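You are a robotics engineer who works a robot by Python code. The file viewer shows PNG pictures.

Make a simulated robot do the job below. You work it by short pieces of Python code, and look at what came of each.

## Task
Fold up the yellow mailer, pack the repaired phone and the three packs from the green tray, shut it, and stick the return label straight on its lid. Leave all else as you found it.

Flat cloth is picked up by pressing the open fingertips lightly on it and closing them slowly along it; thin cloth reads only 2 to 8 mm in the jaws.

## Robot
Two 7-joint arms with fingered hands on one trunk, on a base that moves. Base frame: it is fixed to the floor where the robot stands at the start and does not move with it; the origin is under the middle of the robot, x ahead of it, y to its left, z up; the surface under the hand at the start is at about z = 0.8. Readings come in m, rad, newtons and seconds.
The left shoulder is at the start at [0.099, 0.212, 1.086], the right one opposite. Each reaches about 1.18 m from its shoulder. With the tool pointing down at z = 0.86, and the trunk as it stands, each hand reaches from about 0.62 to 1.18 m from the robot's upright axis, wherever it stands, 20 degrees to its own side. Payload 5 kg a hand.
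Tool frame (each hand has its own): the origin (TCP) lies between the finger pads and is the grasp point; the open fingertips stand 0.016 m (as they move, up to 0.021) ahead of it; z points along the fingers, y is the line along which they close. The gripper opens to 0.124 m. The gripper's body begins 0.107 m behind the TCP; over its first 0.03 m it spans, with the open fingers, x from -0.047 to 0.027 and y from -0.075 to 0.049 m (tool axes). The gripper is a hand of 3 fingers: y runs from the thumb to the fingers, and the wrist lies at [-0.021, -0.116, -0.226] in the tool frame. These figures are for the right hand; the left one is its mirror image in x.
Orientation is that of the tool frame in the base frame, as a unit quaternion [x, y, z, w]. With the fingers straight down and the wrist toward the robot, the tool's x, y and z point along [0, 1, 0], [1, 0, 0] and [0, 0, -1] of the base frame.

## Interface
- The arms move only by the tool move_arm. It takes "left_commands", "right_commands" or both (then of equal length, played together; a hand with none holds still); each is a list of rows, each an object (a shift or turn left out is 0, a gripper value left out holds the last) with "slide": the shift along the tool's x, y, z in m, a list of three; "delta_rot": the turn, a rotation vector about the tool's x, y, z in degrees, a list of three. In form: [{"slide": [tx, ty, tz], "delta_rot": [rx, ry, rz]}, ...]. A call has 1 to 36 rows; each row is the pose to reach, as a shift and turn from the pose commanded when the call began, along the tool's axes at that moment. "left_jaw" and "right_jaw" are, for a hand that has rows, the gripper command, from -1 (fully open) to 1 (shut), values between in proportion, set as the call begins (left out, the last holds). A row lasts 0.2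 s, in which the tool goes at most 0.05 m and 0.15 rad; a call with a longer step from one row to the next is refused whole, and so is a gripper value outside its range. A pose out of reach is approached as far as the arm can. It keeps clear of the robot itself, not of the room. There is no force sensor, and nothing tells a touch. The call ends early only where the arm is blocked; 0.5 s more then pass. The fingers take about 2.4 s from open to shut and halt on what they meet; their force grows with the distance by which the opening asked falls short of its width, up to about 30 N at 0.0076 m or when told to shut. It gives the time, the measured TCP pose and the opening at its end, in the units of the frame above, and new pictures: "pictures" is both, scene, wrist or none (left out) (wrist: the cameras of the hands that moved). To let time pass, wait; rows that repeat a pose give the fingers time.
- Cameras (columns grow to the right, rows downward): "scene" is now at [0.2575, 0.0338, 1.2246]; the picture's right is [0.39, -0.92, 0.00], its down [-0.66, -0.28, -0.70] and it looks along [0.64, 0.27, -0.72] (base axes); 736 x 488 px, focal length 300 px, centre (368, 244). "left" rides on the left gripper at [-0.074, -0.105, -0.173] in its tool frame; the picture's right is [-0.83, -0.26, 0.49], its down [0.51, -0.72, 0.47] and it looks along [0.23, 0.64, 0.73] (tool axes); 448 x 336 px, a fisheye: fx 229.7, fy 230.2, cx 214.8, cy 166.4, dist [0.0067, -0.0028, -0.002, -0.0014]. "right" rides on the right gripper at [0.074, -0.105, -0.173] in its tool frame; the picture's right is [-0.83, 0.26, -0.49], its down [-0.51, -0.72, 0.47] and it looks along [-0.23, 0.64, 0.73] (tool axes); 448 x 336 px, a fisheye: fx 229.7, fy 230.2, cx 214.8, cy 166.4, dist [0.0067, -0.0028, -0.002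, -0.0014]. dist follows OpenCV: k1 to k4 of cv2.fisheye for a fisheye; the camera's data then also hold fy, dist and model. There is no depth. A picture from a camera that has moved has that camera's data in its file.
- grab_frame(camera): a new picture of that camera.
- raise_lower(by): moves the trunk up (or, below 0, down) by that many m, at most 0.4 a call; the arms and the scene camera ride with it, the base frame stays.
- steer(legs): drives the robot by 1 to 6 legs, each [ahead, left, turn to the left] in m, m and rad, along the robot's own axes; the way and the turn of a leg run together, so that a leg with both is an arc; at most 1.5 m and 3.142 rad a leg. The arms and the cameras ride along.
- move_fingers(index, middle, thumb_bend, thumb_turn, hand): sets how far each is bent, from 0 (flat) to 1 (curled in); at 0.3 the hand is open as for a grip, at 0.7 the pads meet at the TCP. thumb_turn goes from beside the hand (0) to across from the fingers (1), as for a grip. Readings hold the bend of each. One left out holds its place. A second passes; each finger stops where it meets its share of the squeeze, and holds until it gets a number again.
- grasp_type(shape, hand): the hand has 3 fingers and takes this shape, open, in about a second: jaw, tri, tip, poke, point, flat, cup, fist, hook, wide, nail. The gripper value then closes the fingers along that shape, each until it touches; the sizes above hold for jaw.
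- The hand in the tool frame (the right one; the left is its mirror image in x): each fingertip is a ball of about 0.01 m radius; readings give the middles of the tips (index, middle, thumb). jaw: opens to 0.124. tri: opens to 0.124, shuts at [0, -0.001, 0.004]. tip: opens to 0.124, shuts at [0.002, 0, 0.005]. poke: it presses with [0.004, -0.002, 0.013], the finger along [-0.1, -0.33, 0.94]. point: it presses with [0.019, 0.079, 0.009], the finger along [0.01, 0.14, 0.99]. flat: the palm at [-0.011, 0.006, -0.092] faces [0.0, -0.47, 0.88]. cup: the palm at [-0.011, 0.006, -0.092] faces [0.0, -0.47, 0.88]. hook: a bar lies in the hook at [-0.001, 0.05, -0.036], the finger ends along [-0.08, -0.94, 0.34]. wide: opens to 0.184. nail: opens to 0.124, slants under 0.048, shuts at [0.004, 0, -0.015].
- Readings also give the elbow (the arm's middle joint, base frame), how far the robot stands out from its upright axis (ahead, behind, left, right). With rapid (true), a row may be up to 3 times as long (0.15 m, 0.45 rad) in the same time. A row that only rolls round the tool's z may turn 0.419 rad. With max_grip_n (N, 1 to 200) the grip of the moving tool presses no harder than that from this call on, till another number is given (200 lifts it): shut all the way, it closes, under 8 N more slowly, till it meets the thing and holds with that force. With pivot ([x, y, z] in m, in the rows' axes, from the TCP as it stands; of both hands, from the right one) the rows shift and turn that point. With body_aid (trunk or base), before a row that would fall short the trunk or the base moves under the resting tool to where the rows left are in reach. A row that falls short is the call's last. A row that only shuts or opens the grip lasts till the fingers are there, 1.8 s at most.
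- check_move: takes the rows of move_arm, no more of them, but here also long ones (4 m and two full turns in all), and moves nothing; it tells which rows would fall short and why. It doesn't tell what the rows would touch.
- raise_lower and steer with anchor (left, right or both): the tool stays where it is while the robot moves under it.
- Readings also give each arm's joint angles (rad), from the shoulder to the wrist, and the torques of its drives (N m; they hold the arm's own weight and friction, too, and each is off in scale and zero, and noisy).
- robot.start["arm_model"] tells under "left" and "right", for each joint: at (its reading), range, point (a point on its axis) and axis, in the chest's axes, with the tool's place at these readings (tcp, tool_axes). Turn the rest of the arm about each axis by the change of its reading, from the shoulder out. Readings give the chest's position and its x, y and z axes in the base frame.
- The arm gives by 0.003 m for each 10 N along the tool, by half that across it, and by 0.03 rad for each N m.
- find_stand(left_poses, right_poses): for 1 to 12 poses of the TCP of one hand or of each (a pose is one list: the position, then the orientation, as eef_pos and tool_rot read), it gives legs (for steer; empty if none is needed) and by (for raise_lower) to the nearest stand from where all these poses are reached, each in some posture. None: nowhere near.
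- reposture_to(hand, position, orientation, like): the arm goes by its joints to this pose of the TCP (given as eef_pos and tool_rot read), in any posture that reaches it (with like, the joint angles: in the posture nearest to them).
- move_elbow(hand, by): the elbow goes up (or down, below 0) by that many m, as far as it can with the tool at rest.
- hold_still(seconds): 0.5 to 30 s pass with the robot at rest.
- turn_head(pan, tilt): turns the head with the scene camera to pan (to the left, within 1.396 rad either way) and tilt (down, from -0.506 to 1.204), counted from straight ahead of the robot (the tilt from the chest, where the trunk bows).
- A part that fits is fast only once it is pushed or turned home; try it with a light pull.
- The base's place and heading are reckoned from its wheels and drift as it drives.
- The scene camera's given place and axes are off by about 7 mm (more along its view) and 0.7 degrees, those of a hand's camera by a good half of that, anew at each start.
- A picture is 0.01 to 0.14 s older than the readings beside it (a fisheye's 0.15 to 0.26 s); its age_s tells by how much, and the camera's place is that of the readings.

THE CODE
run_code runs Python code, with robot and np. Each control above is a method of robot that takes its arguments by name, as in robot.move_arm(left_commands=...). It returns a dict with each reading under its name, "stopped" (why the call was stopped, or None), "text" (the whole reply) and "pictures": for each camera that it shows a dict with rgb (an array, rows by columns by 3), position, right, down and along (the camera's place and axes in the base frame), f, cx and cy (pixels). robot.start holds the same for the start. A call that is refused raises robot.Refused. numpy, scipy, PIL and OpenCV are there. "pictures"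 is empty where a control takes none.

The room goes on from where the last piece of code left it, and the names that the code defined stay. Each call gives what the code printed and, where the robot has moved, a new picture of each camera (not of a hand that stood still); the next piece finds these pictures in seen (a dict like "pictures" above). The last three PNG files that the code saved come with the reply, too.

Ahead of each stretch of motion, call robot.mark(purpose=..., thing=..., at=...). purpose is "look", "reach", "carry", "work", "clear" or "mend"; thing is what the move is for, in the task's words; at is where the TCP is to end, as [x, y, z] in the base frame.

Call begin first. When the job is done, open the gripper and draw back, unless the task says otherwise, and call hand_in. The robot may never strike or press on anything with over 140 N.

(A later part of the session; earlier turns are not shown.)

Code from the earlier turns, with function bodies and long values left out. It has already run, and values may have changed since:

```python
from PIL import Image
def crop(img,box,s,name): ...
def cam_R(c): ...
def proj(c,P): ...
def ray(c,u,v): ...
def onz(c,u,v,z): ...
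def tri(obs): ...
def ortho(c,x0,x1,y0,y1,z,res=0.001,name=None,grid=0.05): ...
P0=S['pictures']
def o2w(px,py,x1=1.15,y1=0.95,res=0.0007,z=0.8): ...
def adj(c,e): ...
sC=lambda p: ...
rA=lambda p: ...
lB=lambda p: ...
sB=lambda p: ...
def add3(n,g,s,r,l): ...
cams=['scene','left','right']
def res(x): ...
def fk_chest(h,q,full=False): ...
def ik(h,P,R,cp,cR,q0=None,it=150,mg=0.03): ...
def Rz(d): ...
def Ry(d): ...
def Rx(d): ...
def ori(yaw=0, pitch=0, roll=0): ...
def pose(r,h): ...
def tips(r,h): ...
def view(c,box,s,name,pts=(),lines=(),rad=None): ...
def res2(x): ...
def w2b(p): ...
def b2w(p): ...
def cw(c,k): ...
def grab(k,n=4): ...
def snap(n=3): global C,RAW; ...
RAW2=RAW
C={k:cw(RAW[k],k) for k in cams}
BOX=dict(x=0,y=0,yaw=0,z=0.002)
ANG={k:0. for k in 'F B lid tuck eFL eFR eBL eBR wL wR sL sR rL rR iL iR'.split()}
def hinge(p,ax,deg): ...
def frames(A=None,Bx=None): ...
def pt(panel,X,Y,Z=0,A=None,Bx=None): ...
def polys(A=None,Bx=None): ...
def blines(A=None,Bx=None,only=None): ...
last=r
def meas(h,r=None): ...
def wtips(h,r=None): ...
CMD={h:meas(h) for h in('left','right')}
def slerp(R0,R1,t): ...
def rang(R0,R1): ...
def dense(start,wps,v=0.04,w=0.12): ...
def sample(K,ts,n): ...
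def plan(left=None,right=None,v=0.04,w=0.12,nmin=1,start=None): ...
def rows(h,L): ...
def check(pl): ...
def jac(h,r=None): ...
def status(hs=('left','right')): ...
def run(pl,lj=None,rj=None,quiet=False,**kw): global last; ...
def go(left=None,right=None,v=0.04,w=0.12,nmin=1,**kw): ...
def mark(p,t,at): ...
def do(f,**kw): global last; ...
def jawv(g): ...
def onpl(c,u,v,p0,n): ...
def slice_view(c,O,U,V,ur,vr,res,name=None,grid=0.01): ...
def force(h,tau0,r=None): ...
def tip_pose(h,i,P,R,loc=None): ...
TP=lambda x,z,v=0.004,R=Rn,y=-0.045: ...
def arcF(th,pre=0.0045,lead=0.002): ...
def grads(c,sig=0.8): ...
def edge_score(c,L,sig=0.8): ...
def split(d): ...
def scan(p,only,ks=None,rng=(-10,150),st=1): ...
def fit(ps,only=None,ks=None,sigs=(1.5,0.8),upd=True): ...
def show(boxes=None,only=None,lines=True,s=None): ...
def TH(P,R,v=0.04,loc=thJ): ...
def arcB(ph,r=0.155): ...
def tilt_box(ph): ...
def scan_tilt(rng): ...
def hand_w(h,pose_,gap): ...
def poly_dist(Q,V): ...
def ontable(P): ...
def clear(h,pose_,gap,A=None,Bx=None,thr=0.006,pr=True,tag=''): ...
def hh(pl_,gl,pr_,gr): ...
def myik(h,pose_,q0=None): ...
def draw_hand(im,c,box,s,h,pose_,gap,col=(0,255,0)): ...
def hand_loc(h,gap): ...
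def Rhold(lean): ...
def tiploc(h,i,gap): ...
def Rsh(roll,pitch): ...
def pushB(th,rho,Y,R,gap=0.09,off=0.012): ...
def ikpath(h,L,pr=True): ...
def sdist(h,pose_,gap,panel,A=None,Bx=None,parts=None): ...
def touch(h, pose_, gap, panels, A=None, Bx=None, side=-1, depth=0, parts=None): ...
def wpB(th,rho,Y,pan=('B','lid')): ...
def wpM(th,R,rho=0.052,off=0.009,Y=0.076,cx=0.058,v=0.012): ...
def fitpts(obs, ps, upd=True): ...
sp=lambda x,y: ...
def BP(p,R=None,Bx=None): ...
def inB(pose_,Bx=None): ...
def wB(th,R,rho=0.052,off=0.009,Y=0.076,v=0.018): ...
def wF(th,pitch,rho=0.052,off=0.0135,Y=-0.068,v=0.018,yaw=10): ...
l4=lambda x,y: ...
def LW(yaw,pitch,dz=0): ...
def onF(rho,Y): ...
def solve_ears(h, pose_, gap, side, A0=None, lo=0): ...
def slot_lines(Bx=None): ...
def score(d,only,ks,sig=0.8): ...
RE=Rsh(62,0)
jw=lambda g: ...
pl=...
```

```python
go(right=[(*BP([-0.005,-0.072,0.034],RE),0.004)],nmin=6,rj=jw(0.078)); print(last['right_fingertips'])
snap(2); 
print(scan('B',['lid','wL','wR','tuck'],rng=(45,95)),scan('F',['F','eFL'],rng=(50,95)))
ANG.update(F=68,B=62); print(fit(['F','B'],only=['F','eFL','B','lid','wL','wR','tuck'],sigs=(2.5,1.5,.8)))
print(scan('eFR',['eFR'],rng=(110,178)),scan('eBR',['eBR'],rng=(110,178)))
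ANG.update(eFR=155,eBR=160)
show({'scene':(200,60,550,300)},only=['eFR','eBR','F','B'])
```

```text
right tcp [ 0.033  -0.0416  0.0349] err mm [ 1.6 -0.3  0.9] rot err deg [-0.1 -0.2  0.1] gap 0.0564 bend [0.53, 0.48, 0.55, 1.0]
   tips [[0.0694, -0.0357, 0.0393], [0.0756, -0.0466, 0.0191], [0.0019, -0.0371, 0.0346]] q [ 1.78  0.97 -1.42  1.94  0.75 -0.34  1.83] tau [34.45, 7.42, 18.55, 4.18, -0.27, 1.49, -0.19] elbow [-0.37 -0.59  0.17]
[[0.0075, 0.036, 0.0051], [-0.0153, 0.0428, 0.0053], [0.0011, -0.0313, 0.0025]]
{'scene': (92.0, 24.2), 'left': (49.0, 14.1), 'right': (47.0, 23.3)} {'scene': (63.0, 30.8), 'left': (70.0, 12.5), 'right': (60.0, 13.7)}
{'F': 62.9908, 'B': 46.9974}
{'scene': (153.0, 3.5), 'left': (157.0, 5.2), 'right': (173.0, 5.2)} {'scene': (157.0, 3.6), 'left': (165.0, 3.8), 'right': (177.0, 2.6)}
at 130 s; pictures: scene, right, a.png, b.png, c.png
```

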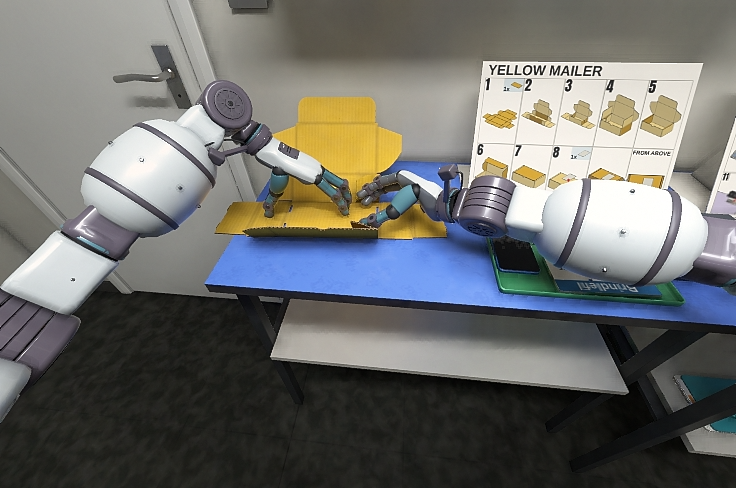

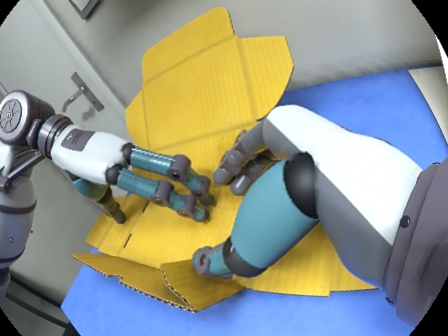

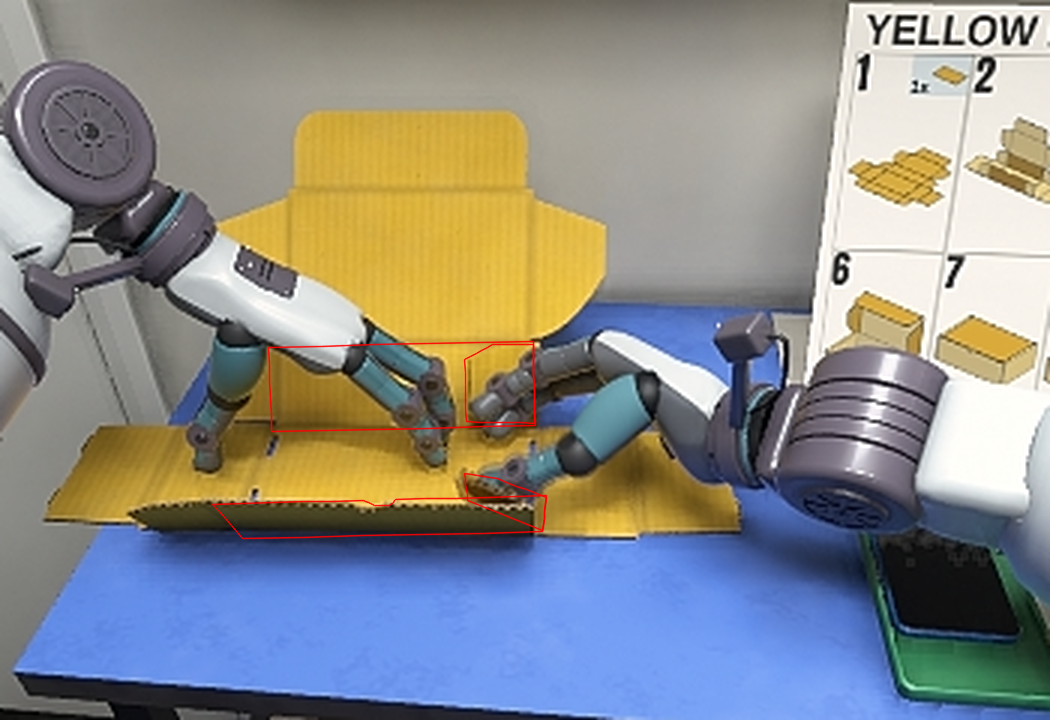

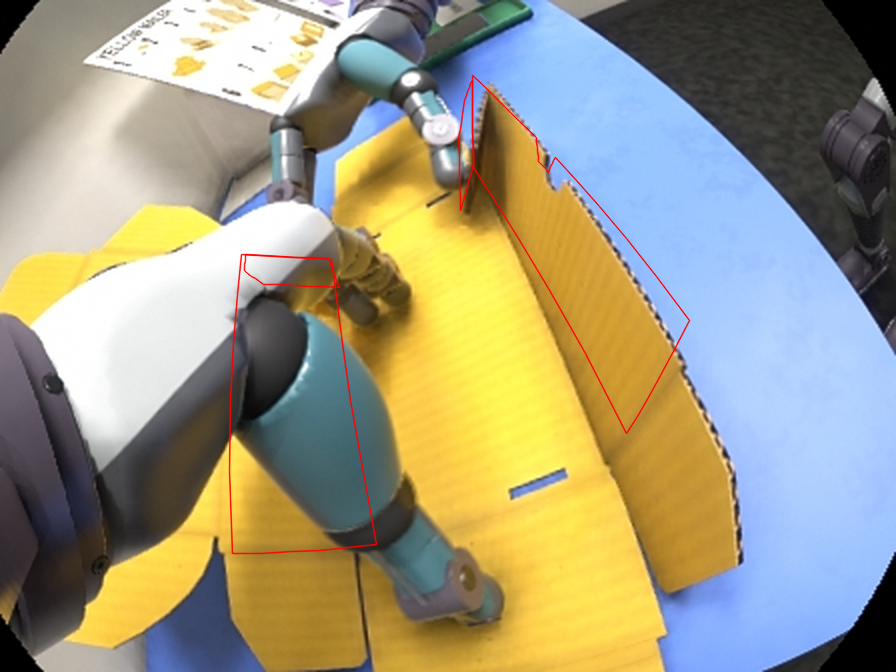

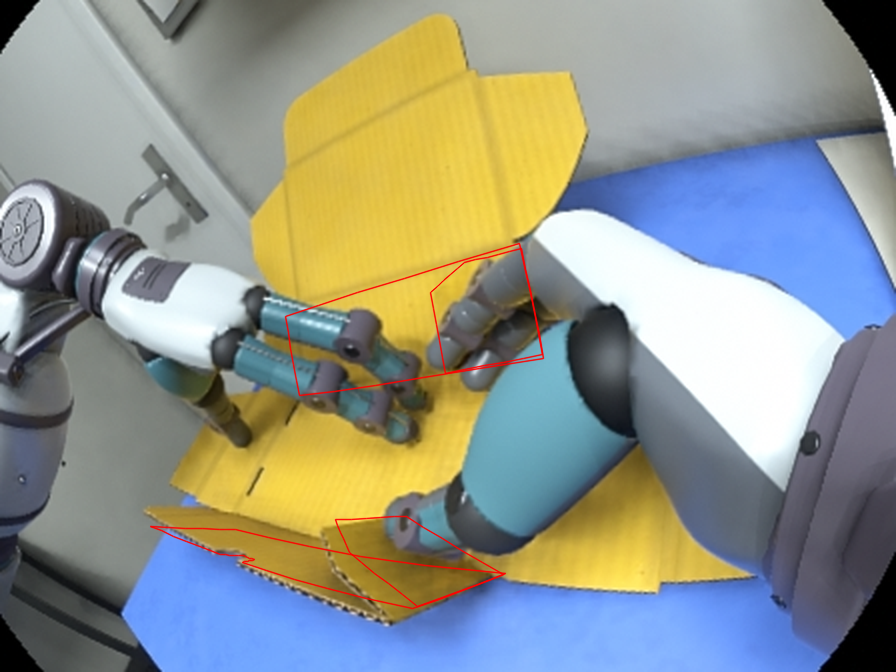

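```python
mark('clear','yellow mailer',BP([0,-0.175,0.07])[0])
go(right=[(*BP([0,-0.085,0.038],RE),0.006),(*BP([0,-0.125,0.04],RE),0.014),(*BP([0,-0.18,0.065],RE),0.025)],rj=jw(0.036))
snap(3); ANG.update(F=73,B=62,eFR=70,eBR=70); BOX.update(x=0.042)
print(fit(['x','y','yaw','F','B'],only=['base','F','eFL','B','lid','wL','wR','tuck','sL','sR','iL','iR'],sigs=(2.5,1.5,.8)))
print(scan('eFR',['eFR'],rng=(40,120)),scan('eBR',['eBR'],rng=(40,120)))
print(fit(['eFR','eBR'],only=['eFR','eBR'],sigs=(2.5,1.5,.8)))
show({'scene':(200,60,550,300)})
```

```text
right tcp [ 0.0328 -0.1511  0.0646] err mm [ 2.9 -1.6 -0.4] rot err deg [ 0.1 -0.1 -0. ] gap 0.035 bend [0.59, 0.58, 0.59, 1.0]
   tips [[0.0603, -0.1448, 0.0694], [0.0603, -0.1557, 0.0494], [0.004, -0.1459, 0.0624]] q [ 2.23  1.13 -1.92  1.92  1.3  -0.09  1.44] tau [33.3, -0.8, 18.93, 0.95, 0.02, 1.99, -0.17] elbow [-0.41 -0.64  0.28]
{'x': 0.0468, 'y': 0.0322, 'yaw': -7.0523, 'F': 86.5158, 'B': 52.5693}
{'scene': (68.0, 14.7), 'left': (40.0, 12.9), 'right': (88.0, 5.8)} {'scene': (90.0, 19.6), 'left': (109.0, 7.9), 'right': (82.0, 15.6)}
{'eFR': 40.9121, 'eBR': 86.0595}
at 133 s; pictures: scene, right, a.png, b.png, c.png
```

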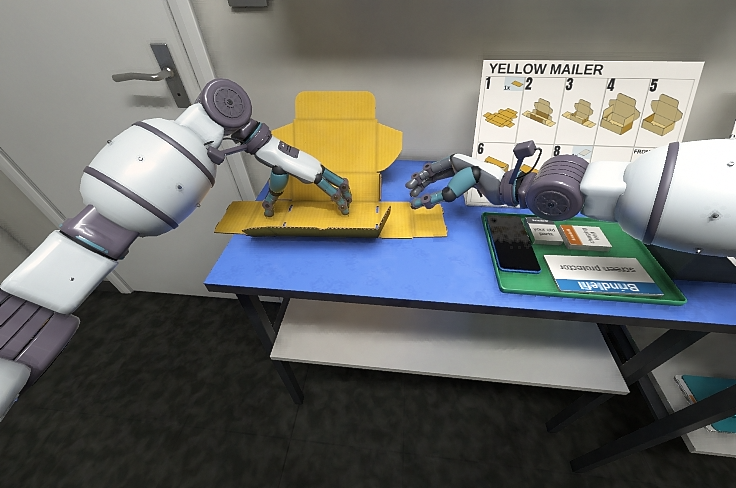

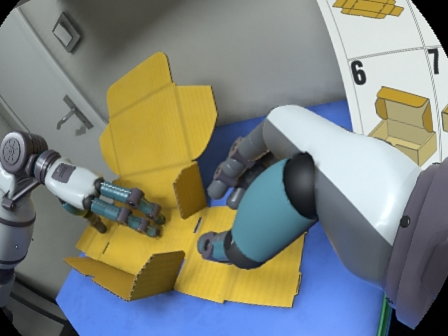

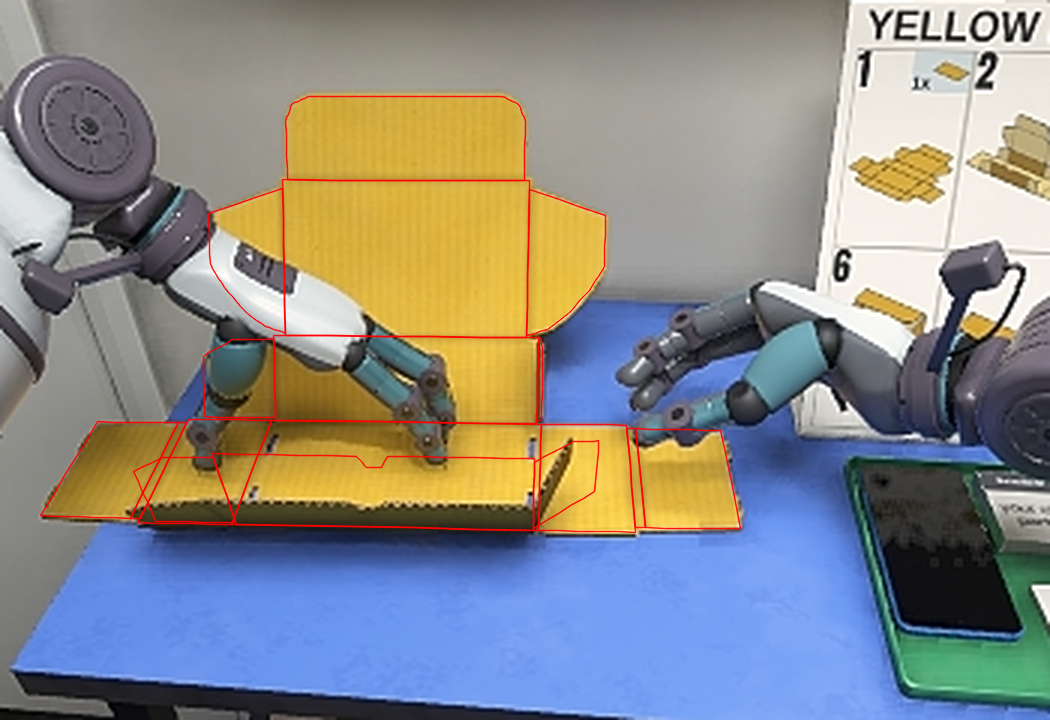

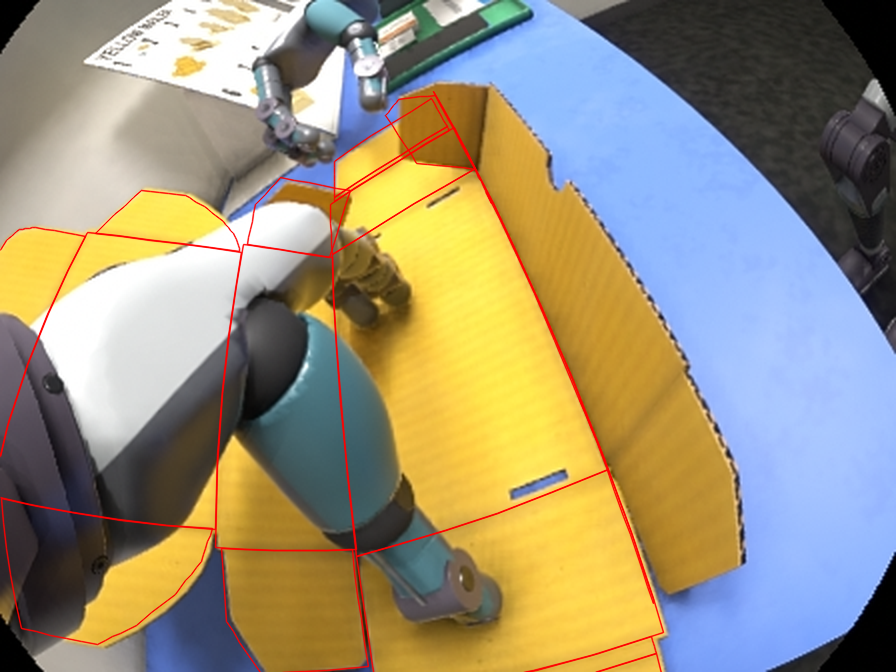

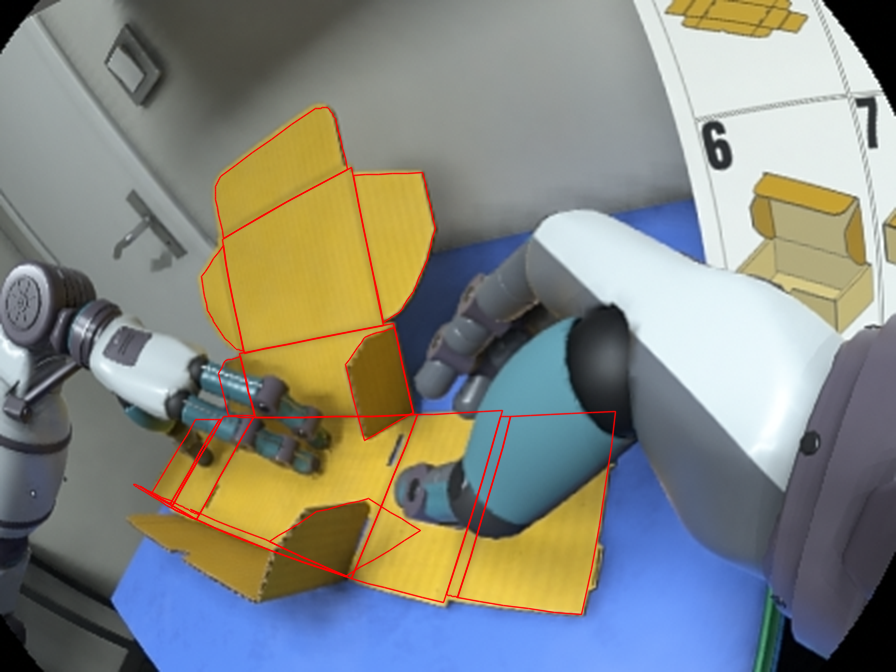

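```python
ANG.update(F=60,eFR=70); print(fit(['F','eFR'],only=['F','eFL','eFR'],sigs=(1.5,.8)))
# poster plane
c0=cw(P0['scene'],'scene'); c1=C['scene']; cR_=cw(P0['right'],'right')
ptl=tri([(c0,374,55.5),(cw(RAW2['scene'],'scene'),485,59)]); pbl=onz(cw(RAW2['scene'],'scene'),466,205,0); pbr=onz(cw(RAW2['scene'],'scene'),660,215,0); print(ptl,pbl,pbr)
for Y,X,z,gap in[(-.13,.008,.03,.184),(-.1,.008,.02,.184),(-.08,.008,.02,.184)]: clear('right',BP([X,Y,z],RE),gap,tag=Y)
mark('work','yellow mailer',BP([0,-0.085,0.03])[0])
go(right=[(*BP([0.006,-0.165,0.05],RE),0.004),(*BP([0.009,-0.13,0.024],RE),0.012)],nmin=10,rj=-1,quiet=True)
go(right=[(*BP([0.009,-0.082,0.021],RE),0.012)],quiet=True)
go(right=[(*BP([0.002,-0.088,0.034],RE),0.003)],nmin=7,rj=jw(0.122))
snap(2); print(scan('B',['lid','wL','wR','tuck'],rng=(55,105)),scan('F',['F','eFL'],rng=(60,105)))
show({'scene':(200,60,550,300)},lines=False)
```

```text
{'F': 55.9124, 'eFR': 64.0144}
(array([ 0.2126, -0.3111,  0.2626]), [array([-0. , -0.3]), array([-0.1,  0.3])]) [ 0.0631 -0.2812  0.    ] [-0.0144 -0.6955  0.    ]
-0.13 right []
-0.1 right ['th3-F(out) 3', 'th3-eFR(out) 3', 'md3-table 6']
-0.08 right ['th3-F(in) -9', 'ix2-B(in) -8', 'ix3-lid(out) 5', 'th3-eFR(out) -10', 'ix2-eBR(out) -9', 'ix3-wR(out) 6', 'md3-table 6']
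right tcp [ 0.0386 -0.0564  0.0353] err mm [ 0.6 -1.   1.3] rot err deg [ 0.  -0.3 -0.2] gap 0.1482 bend [0.24, 0.29, 0.0, 1.0]
   tips [[0.1231, -0.0696, 0.0459], [0.1099, -0.0696, 0.02], [-0.0444, -0.0502, 0.0366]] q [ 1.72  0.98 -1.35  1.96  0.65 -0.39  1.92] tau [35.26, 8.92, 18.91, 4.81, -0.27, 1.8, -0.28] elbow [-0.38 -0.6   0.16]
{'scene': (78.0, 30.5), 'left': (88.0, 15.6), 'right': (81.0, 43.9)} {'scene': (84.0, 5.1), 'left': (87.0, 31.3), 'right': (76.0, 20.5)}
at 140 s; pictures: scene, right, a.png, b.png, c.png
```

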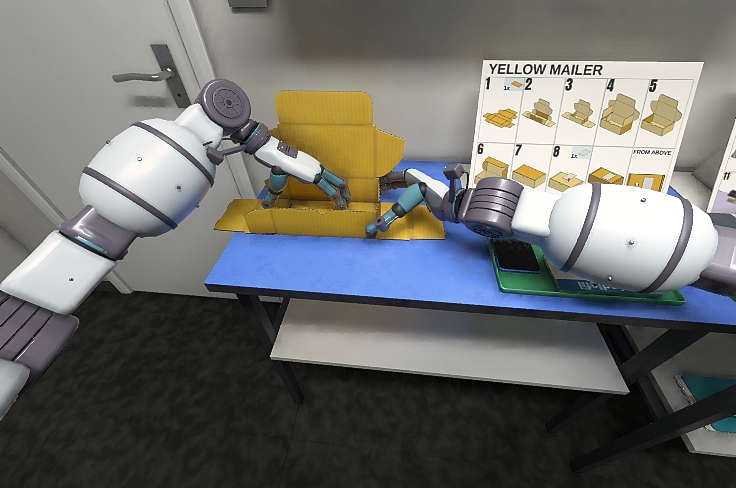

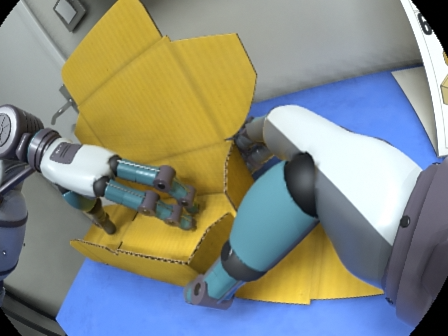

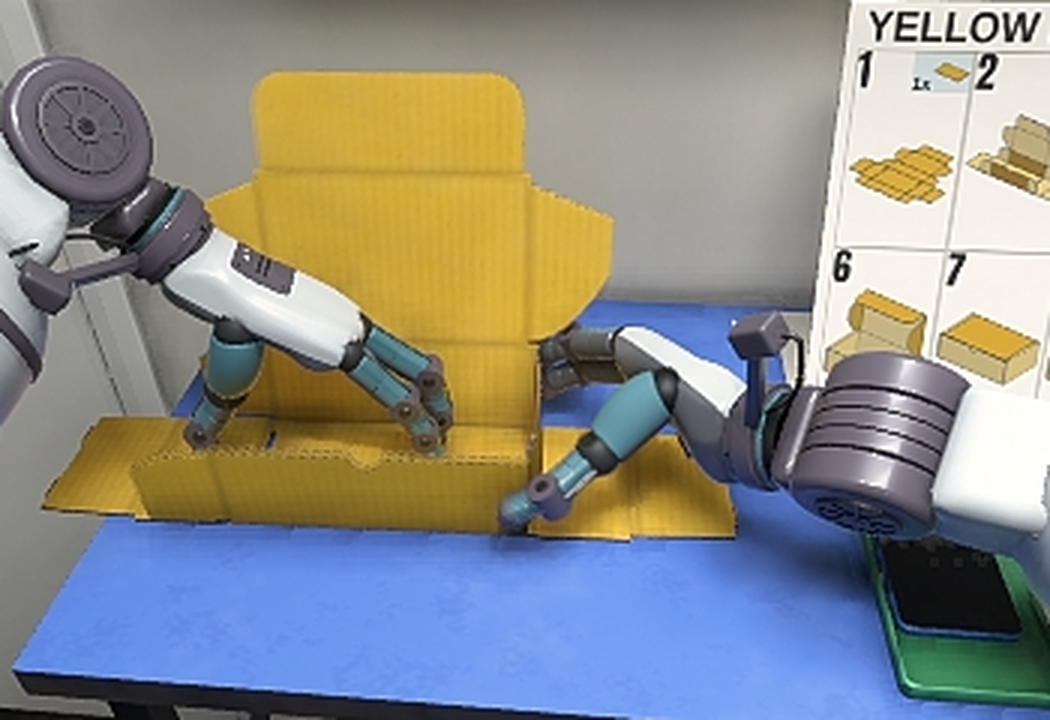

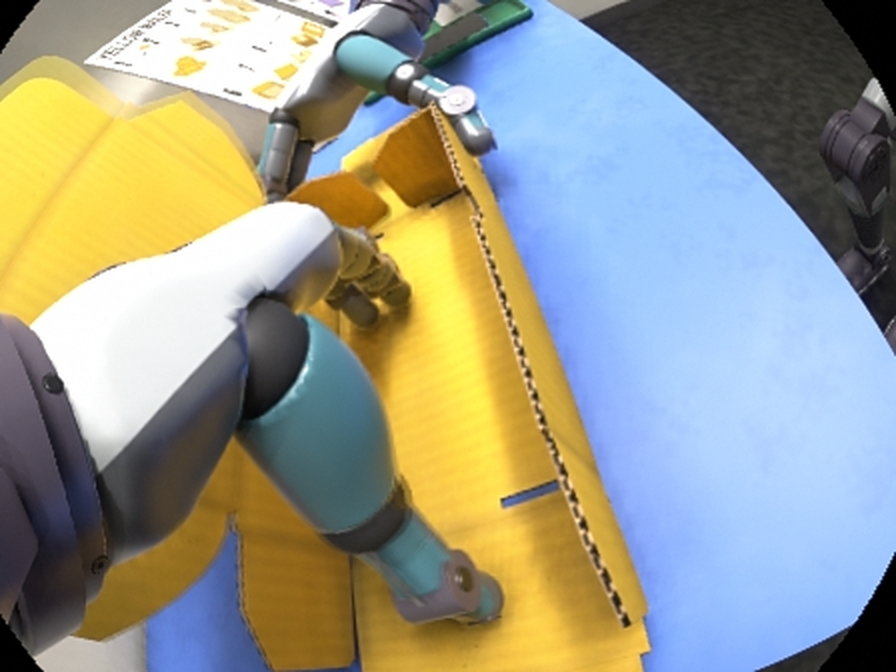

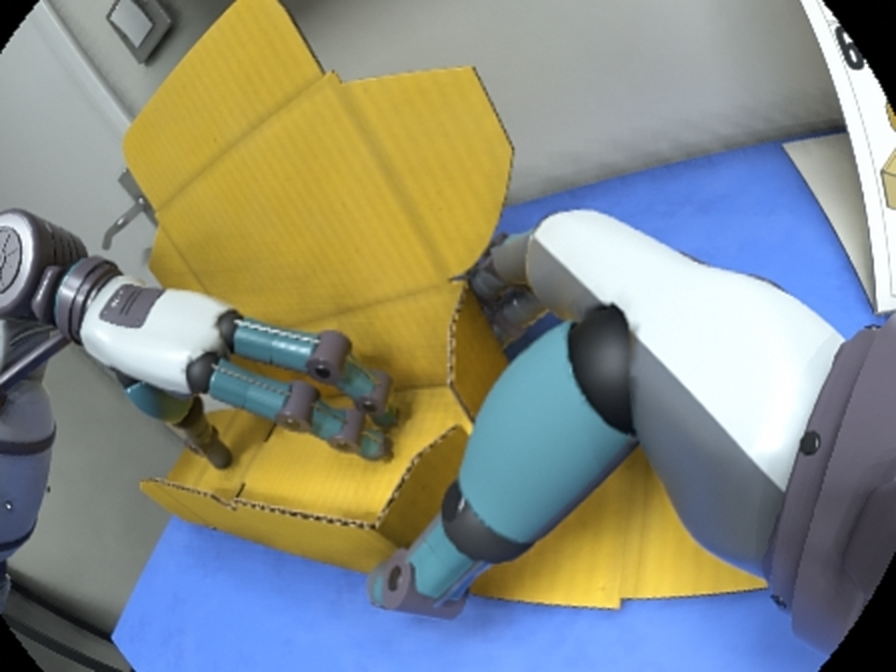

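```python
PN=np.cross(pbr-pbl,ptl[0]-pbl); PN/=np.linalg.norm(PN); PN*=-np.sign(PN[0])
def poster(h,pose_,gap):
    Pp,Rr,Nn=hand_w(h,pose_,gap); e=(pbr-pbl)/np.linalg.norm(pbr-pbl); u=(Pp-pbl)@e
    d=np.hypot(np.maximum((Pp-pbl)@PN,0),np.maximum(-u,0))-Rr-np.where(Nn=='wrist',0.015,0); i=d.argmin(); return str(Nn[i]),round(float(d[i]),3)
ANG.update(F=87,B=82,eFR=68,eBR=80); print(fit(['x','y','yaw'],only=['base','sL','sR','iL','iR'],sigs=(2.5,1.5,.8)))
th40=np.array([0.0003,-0.0312,0.0043])
Rsc=ori(82,31)
def TB(P,R,v=0.03,loc=th40): return (*BP(np.array(P,float)-R@loc,R),v)
pa=plan(right=[(*BP([0.004,-0.11,0.036],RE),0.008),(*BP([0.004,-0.17,0.06],RE),0.025)])
pb=plan(right=[(BP([0,-0.23,0.095])[0],slerp(BP([0,0,0],RE)[1],BP([0,0,0],Rsc)[1],0.55)),TB([0,-0.272,0.05],Rsc),TB([0,-0.27,0.028],Rsc,0.012)],start={'right':pa['right'][-1]})
print([(i,c) for i,p in enumerate(pb['right']) for c in clear('right',p,np.interp(i,[0,10],[0.17,0.04]),{'F':76,'B':76},pr=False)],min(poster('right',p,.124)[1] for p in pb['right']))
ikpath('right',pa['right']+pb['right']); x=robot.check_move(right_commands=rows('right',pa['right']+pb['right']))['text']; print(x)
if 'every row' in x:
    mark('reach','yellow mailer',pb['right'][-1][0])
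    run(pa,rj=jw(0.175),quiet=True); run(pb,rj=jw(0.04)); print(last['right_fingertips'])
    snap(3); ANG.update(F=76,B=76); print(fit(['x','y','yaw'],only=['base','sL','sR','iL','iR'],sigs=(1.5,.8)))
    print(fit(['F','B','eFR','eBR'],sigs=(2,1.5,.8)))
    show({'scene':(200,60,550,300)})
```

```text
{'x': 0.0457, 'y': 0.0361, 'yaw': -9.175}
[] 0.056
right end q [ 2.7   0.96 -2.51  1.71  0.31  0.64  1.17] worst 0.0002 elbow [-0.37 -0.6   0.4 ]
every row is in reach
right fingertips at the last pose, as now bent (base frame): [[0.725, 0.408, 0.886], [0.748, 0.407, 0.878], [0.748, 0.284, 0.81]]
right tcp [ 0.0106 -0.2063  0.0478] err mm [0.4 0.8 0. ] rot err deg [ 0.  -0.3  0. ] gap 0.0391 bend [0.57, 0.57, 0.58, 1.0]
   tips [[0.0103, -0.1781, 0.0583], [0.034, -0.1834, 0.0591], [0.0028, -0.2295, 0.0284]] q [ 2.49  1.07 -2.17  1.72 -0.06  0.62  1.47] tau [35.76, -6.36, 18.37, -1.29, 1.25, 0.24, -0.01] elbow [-0.39 -0.62  0.33]
[[0.0085, 0.0284, 0.0049], [-0.0157, 0.0304, 0.0052], [0.0007, -0.031, 0.004]]
{'x': 0.0468, 'y': 0.0347, 'yaw': -9.1244}
{'F': 74.9498, 'B': 75.2925, 'eFR': 81.8246, 'eBR': 86.1022}
at 145 s; pictures: scene, right, a.png, b.png, c.png
```

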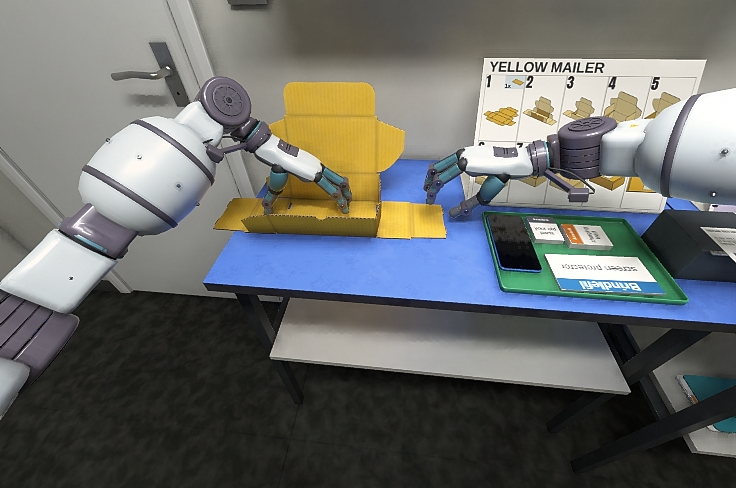

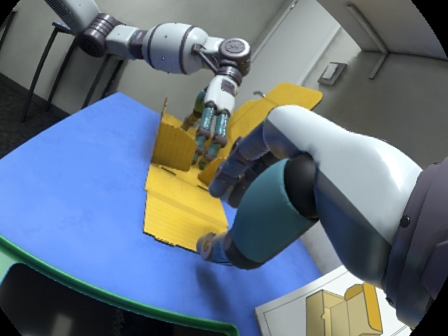

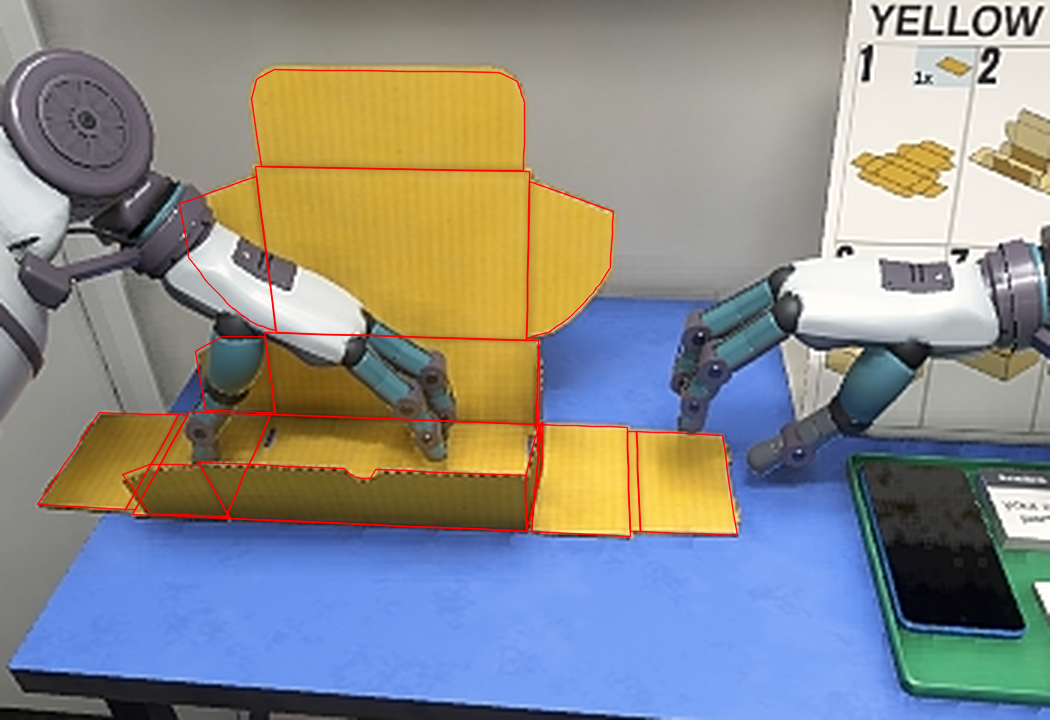

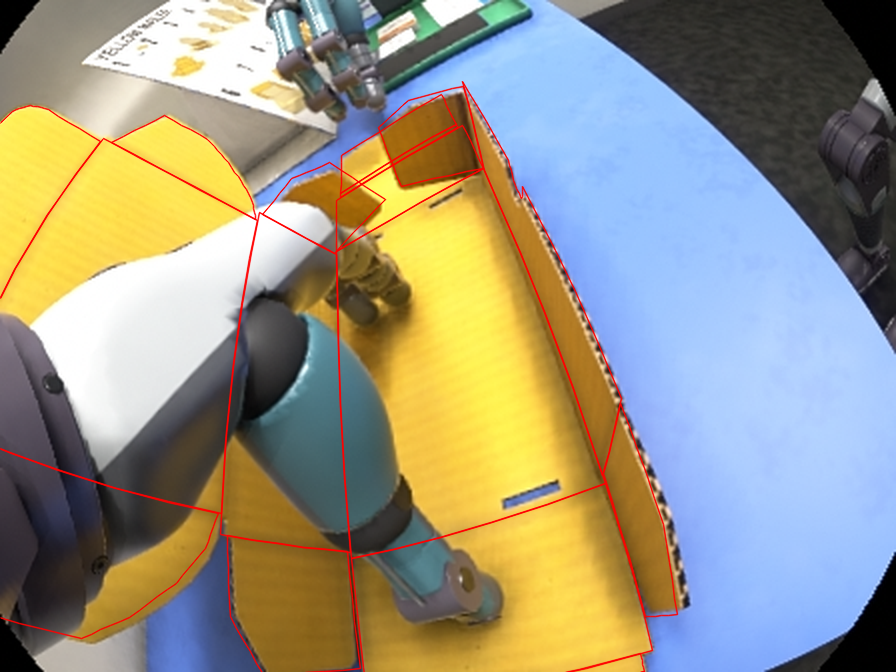

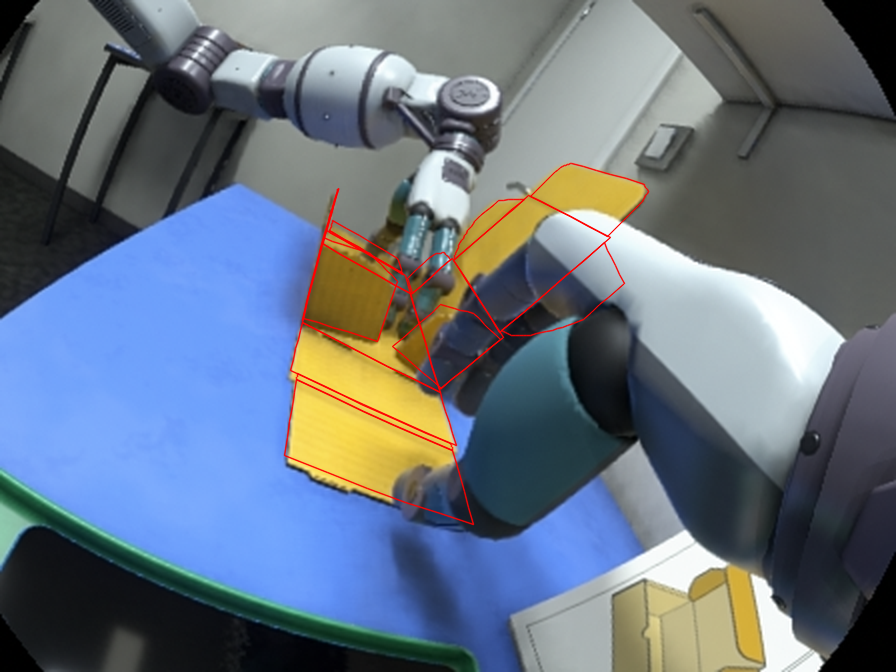

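```python
P_,R_=meas('right'); T=wtips('right')[2]; hd=R_[:,1].copy(); hd[2]=0; hd/=np.linalg.norm(hd)
c2=dict(C['scene']); c2['rgb']=(255*(c2['rgb']/255.)**0.6).astype(np.uint8)
a=slice_view(c2,T+R_[:,0]*0.012,-hd,[0,0,1],(-0.04,0.07),(-0.04,0.05),0.00015)
Image.fromarray(a).save('a.png')
def orthoB(c,xr,yr,z,res=0.0003):
    Q=Rz(BOX['yaw']); return slice_view(c,[BOX['x'],BOX['y'],z],Q@[0,-1,0],Q@[1,0,0],yr,xr,res)
Image.fromarray(np.hstack([orthoB(C[k],(-0.08,0.08),(0.16,0.28),0.003) for k in cams])).save('b.png')
```

```text
at 145 s; pictures: a.png, b.png
```

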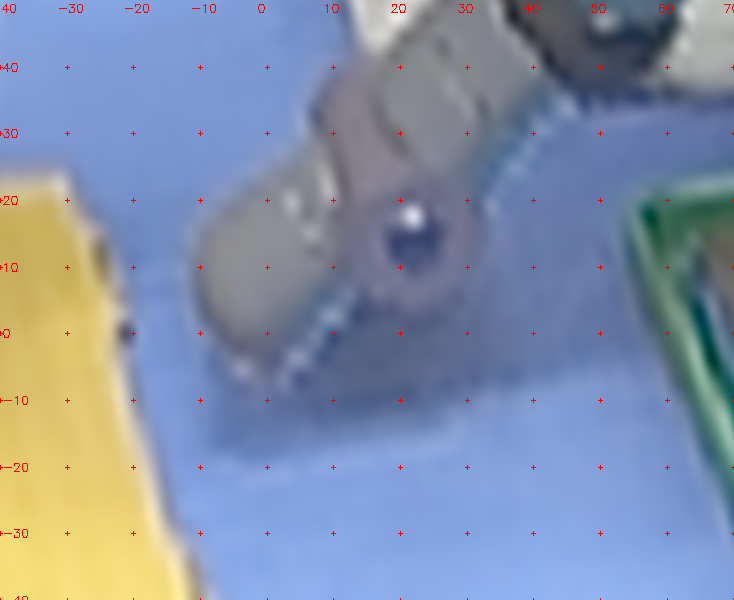

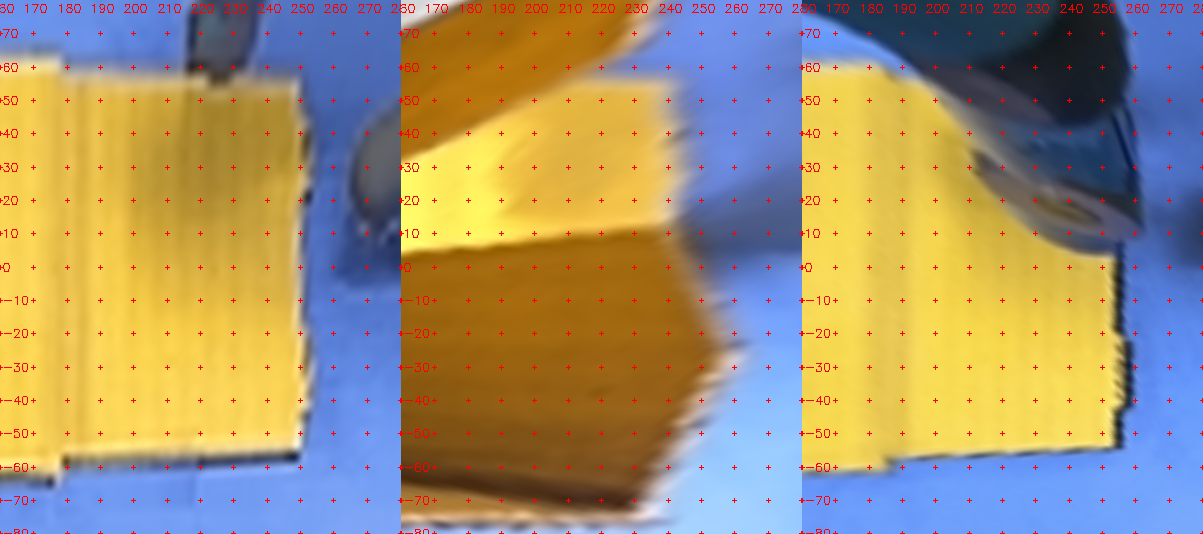

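```python
Ye=-0.2515; Yr=-0.180; RR=abs(Ye-Yr)
def arcS(ph,pre,lead=0.002,v=0.008):
    t=np.radians(ph); e=np.array([-np.cos(t),np.sin(t)]); n=np.array([np.sin(t),np.cos(t)])
    p=np.array([Yr,0.0025])+(RR-pre)*e+lead*n+[-0.0045,0.011]; return TB([0,p[0],p[1]],Rsc,v)
mark('work','yellow mailer',arcS(60,0.003)[0])
go(right=[TB([0,Ye-0.014,0.016],Rsc,0.008),TB([0,Ye-0.013,0.0105],Rsc,0.003),TB([0,Ye-0.002,0.0105],Rsc,0.003)])
print(last['right_fingertips'])
go(right=[TB([0,Ye-0.0005,0.016],Rsc,0.003),TB([0,Ye+0.001,0.021],Rsc,0.003),TB([0,Ye+0.0035,0.029],Rsc,0.004),arcS(25,0.004,v=0.005)])
print(last['right_fingertips'])
snap(2); print(scan('iR',['iR'],['scene','right'],rng=(-5,50)))
a=view(C['scene'],(340,150,520,270),6,'a.png'); view(C['right'],(110,80,300,300),5,'b.png');
```

```text
right tcp [ 0.0156 -0.1936  0.0321] err mm [ 1.5 -1.4  1.8] rot err deg [-0.  -0.1  0. ] gap 0.0403 bend [0.57, 0.57, 0.57, 1.0]
   tips [[0.0154, -0.1654, 0.0425], [0.0391, -0.1708, 0.0433], [0.0078, -0.2183, 0.0134]] q [ 2.45  1.05 -2.15  1.71 -0.05  0.6   1.45] tau [33.71, -5.28, 17.72, -0.85, 1.12, 0.08, -0.17] elbow [-0.38 -0.62  0.33]
[[0.0085, 0.0284, 0.0049], [-0.0157, 0.0304, 0.0052], [0.0003, -0.0318, 0.0027]]
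right tcp [ 0.0163 -0.1853  0.0636] err mm [ 0.8 -1.6  0. ] rot err deg [-0.1 -0.1 -0.1] gap 0.0391 bend [0.57, 0.57, 0.57, 1.0]
   tips [[0.0161, -0.1571, 0.074], [0.0398, -0.1625, 0.0748], [0.0091, -0.2097, 0.0434]] q [ 2.51  1.04 -2.17  1.73 -0.08  0.59  1.52] tau [35.83, -9.96, 19.42, -0.34, 1.69, 0.37, 0.16] elbow [-0.38 -0.62  0.34]
[[0.0085, 0.0284, 0.0049], [-0.0157, 0.0304, 0.0052], [-0.0003, -0.0322, 0.0043]]
{'scene': (26.0, 14.4), 'right': (23.0, 12.9)}
at 149 s; pictures: scene, right, a.png, b.png
```

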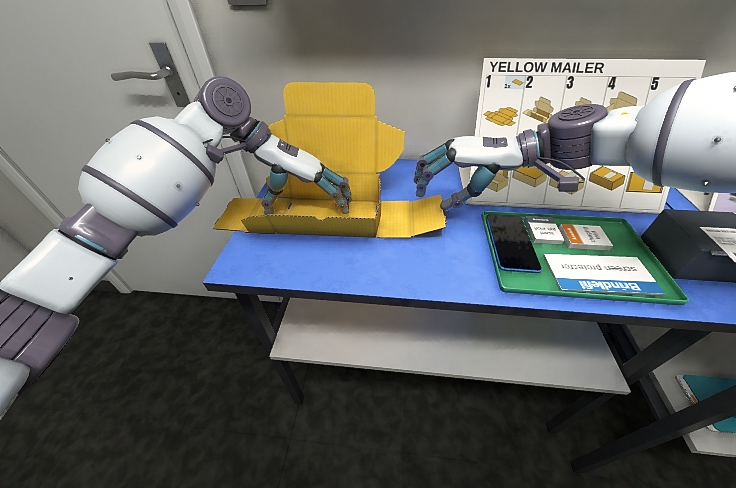

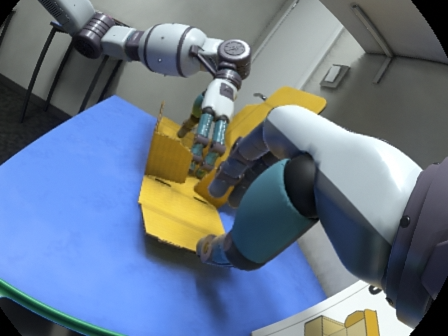

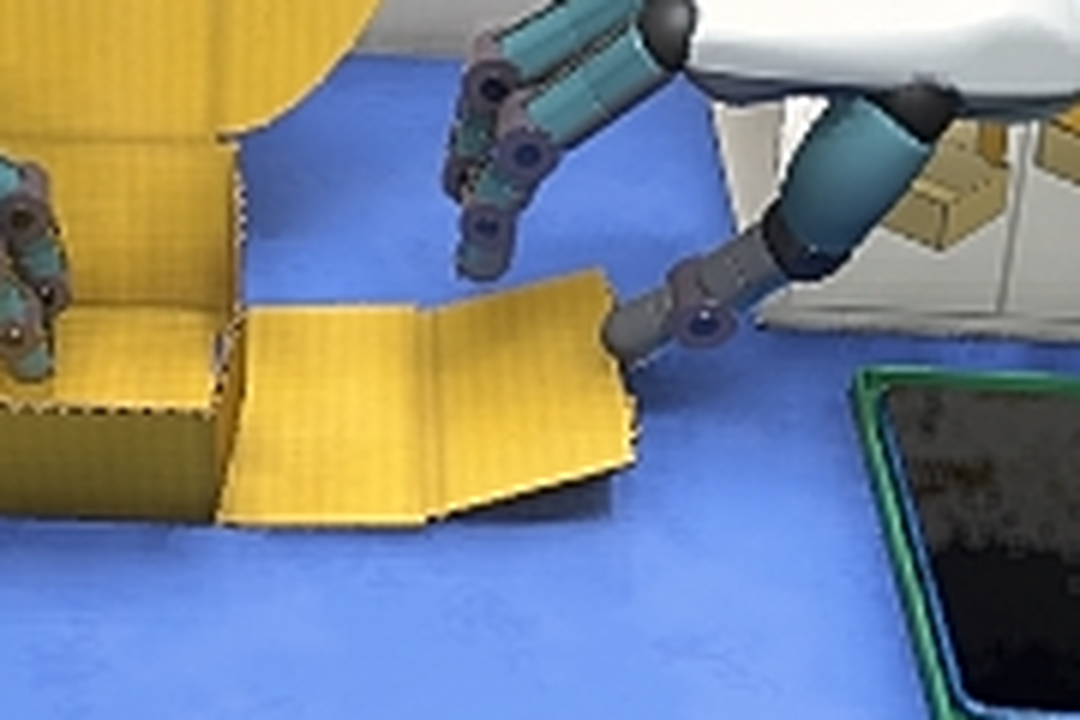

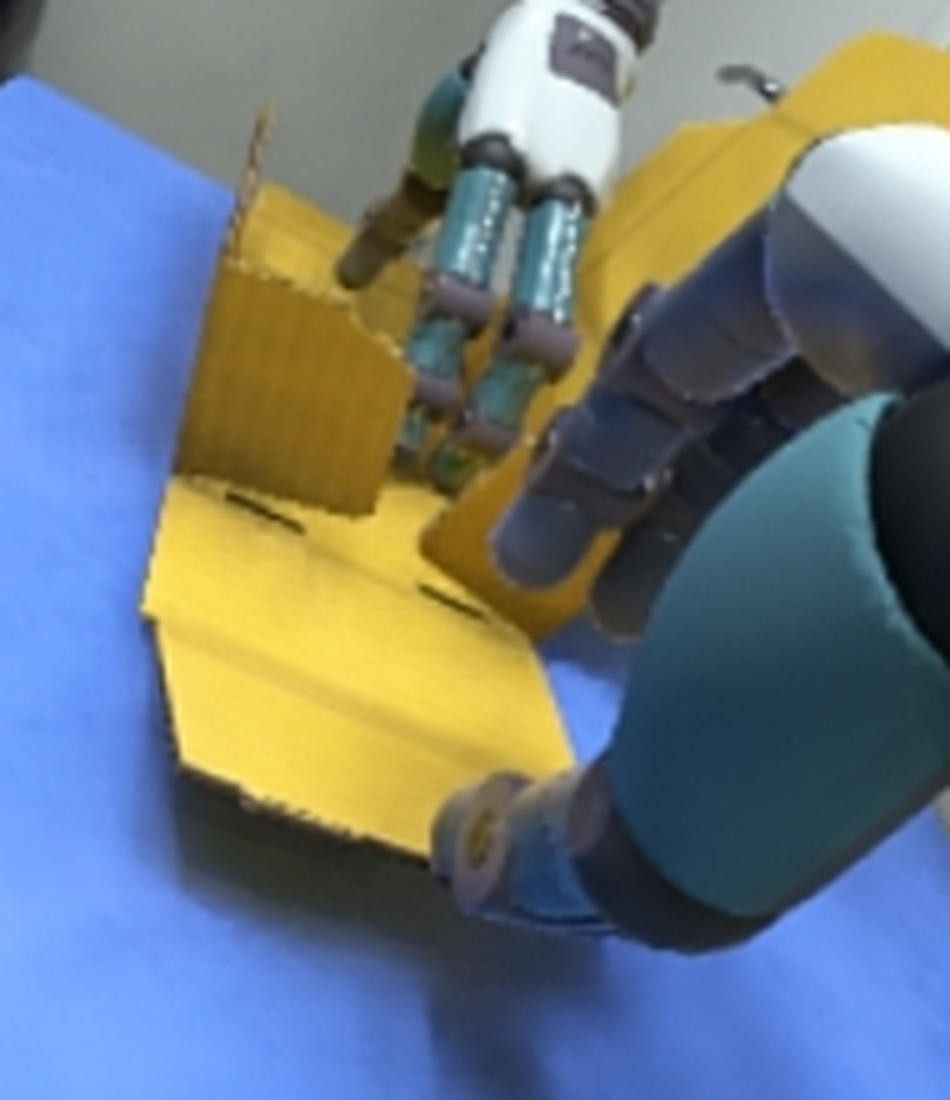

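```python
go(right=[arcS(35,0.0052),arcS(45,0.0055),arcS(55,0.0055),arcS(65,0.005),arcS(75,0.005)])
snap(2); print(scan('iR',['iR'],['scene','right'],rng=(10,90)))
a=view(C['scene'],(340,150,520,270),4,None)
p=inB(CMD['right'])[0]+Rsc@th40
go(right=[TB(p+[0,-0.012,0.006],Rsc,0.008),TB([0,-0.258,0.06],Rsc,0.025),TB([0,-0.27,0.025],ori(82,45),0.02)])
snap(2); print(scan('iR',['iR'],['scene','right'],rng=(10,90)))
b=view(C['scene'],(340,150,520,270),4,None); Image.fromarray(np.hstack([a,b])).save('a.png')
```

```text
right tcp [ 0.0224 -0.1403  0.0971] err mm [-0.3 -1.1 -0.9] rot err deg [ 0.1 -0.   0. ] gap 0.0397 bend [0.57, 0.57, 0.57, 1.0]
   tips [[0.0221, -0.1121, 0.1076], [0.0458, -0.1175, 0.1084], [0.0154, -0.163, 0.0789]] q [ 2.55  0.98 -2.16  1.75 -0.07  0.53  1.59] tau [36.85, -5.42, 18.77, -1.76, 1.25, 0.05, -0.07] elbow [-0.36 -0.6   0.36]
{'scene': (18.0, 36.2), 'right': (15.0, 22.6)}
right tcp [ 0.0116 -0.2143  0.0516] err mm [ 1.7 -0.5  1.5] rot err deg [0.1 0.  0.1] gap 0.0399 bend [0.57, 0.57, 0.57, 1.0]
   tips [[0.0103, -0.1893, 0.0683], [0.0339, -0.1949, 0.0695], [0.0061, -0.2334, 0.0272]] q [ 2.24  1.14 -1.96  1.67  0.17  0.73  1.2 ] tau [34.66, -0.18, 18.47, -0.1, 1.53, 0.65, -0.1] elbow [-0.41 -0.64  0.28]
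{'scene': (18.0, 34.7), 'right': (16.0, 24.8)}
at 153 s; pictures: scene, right, a.png
```

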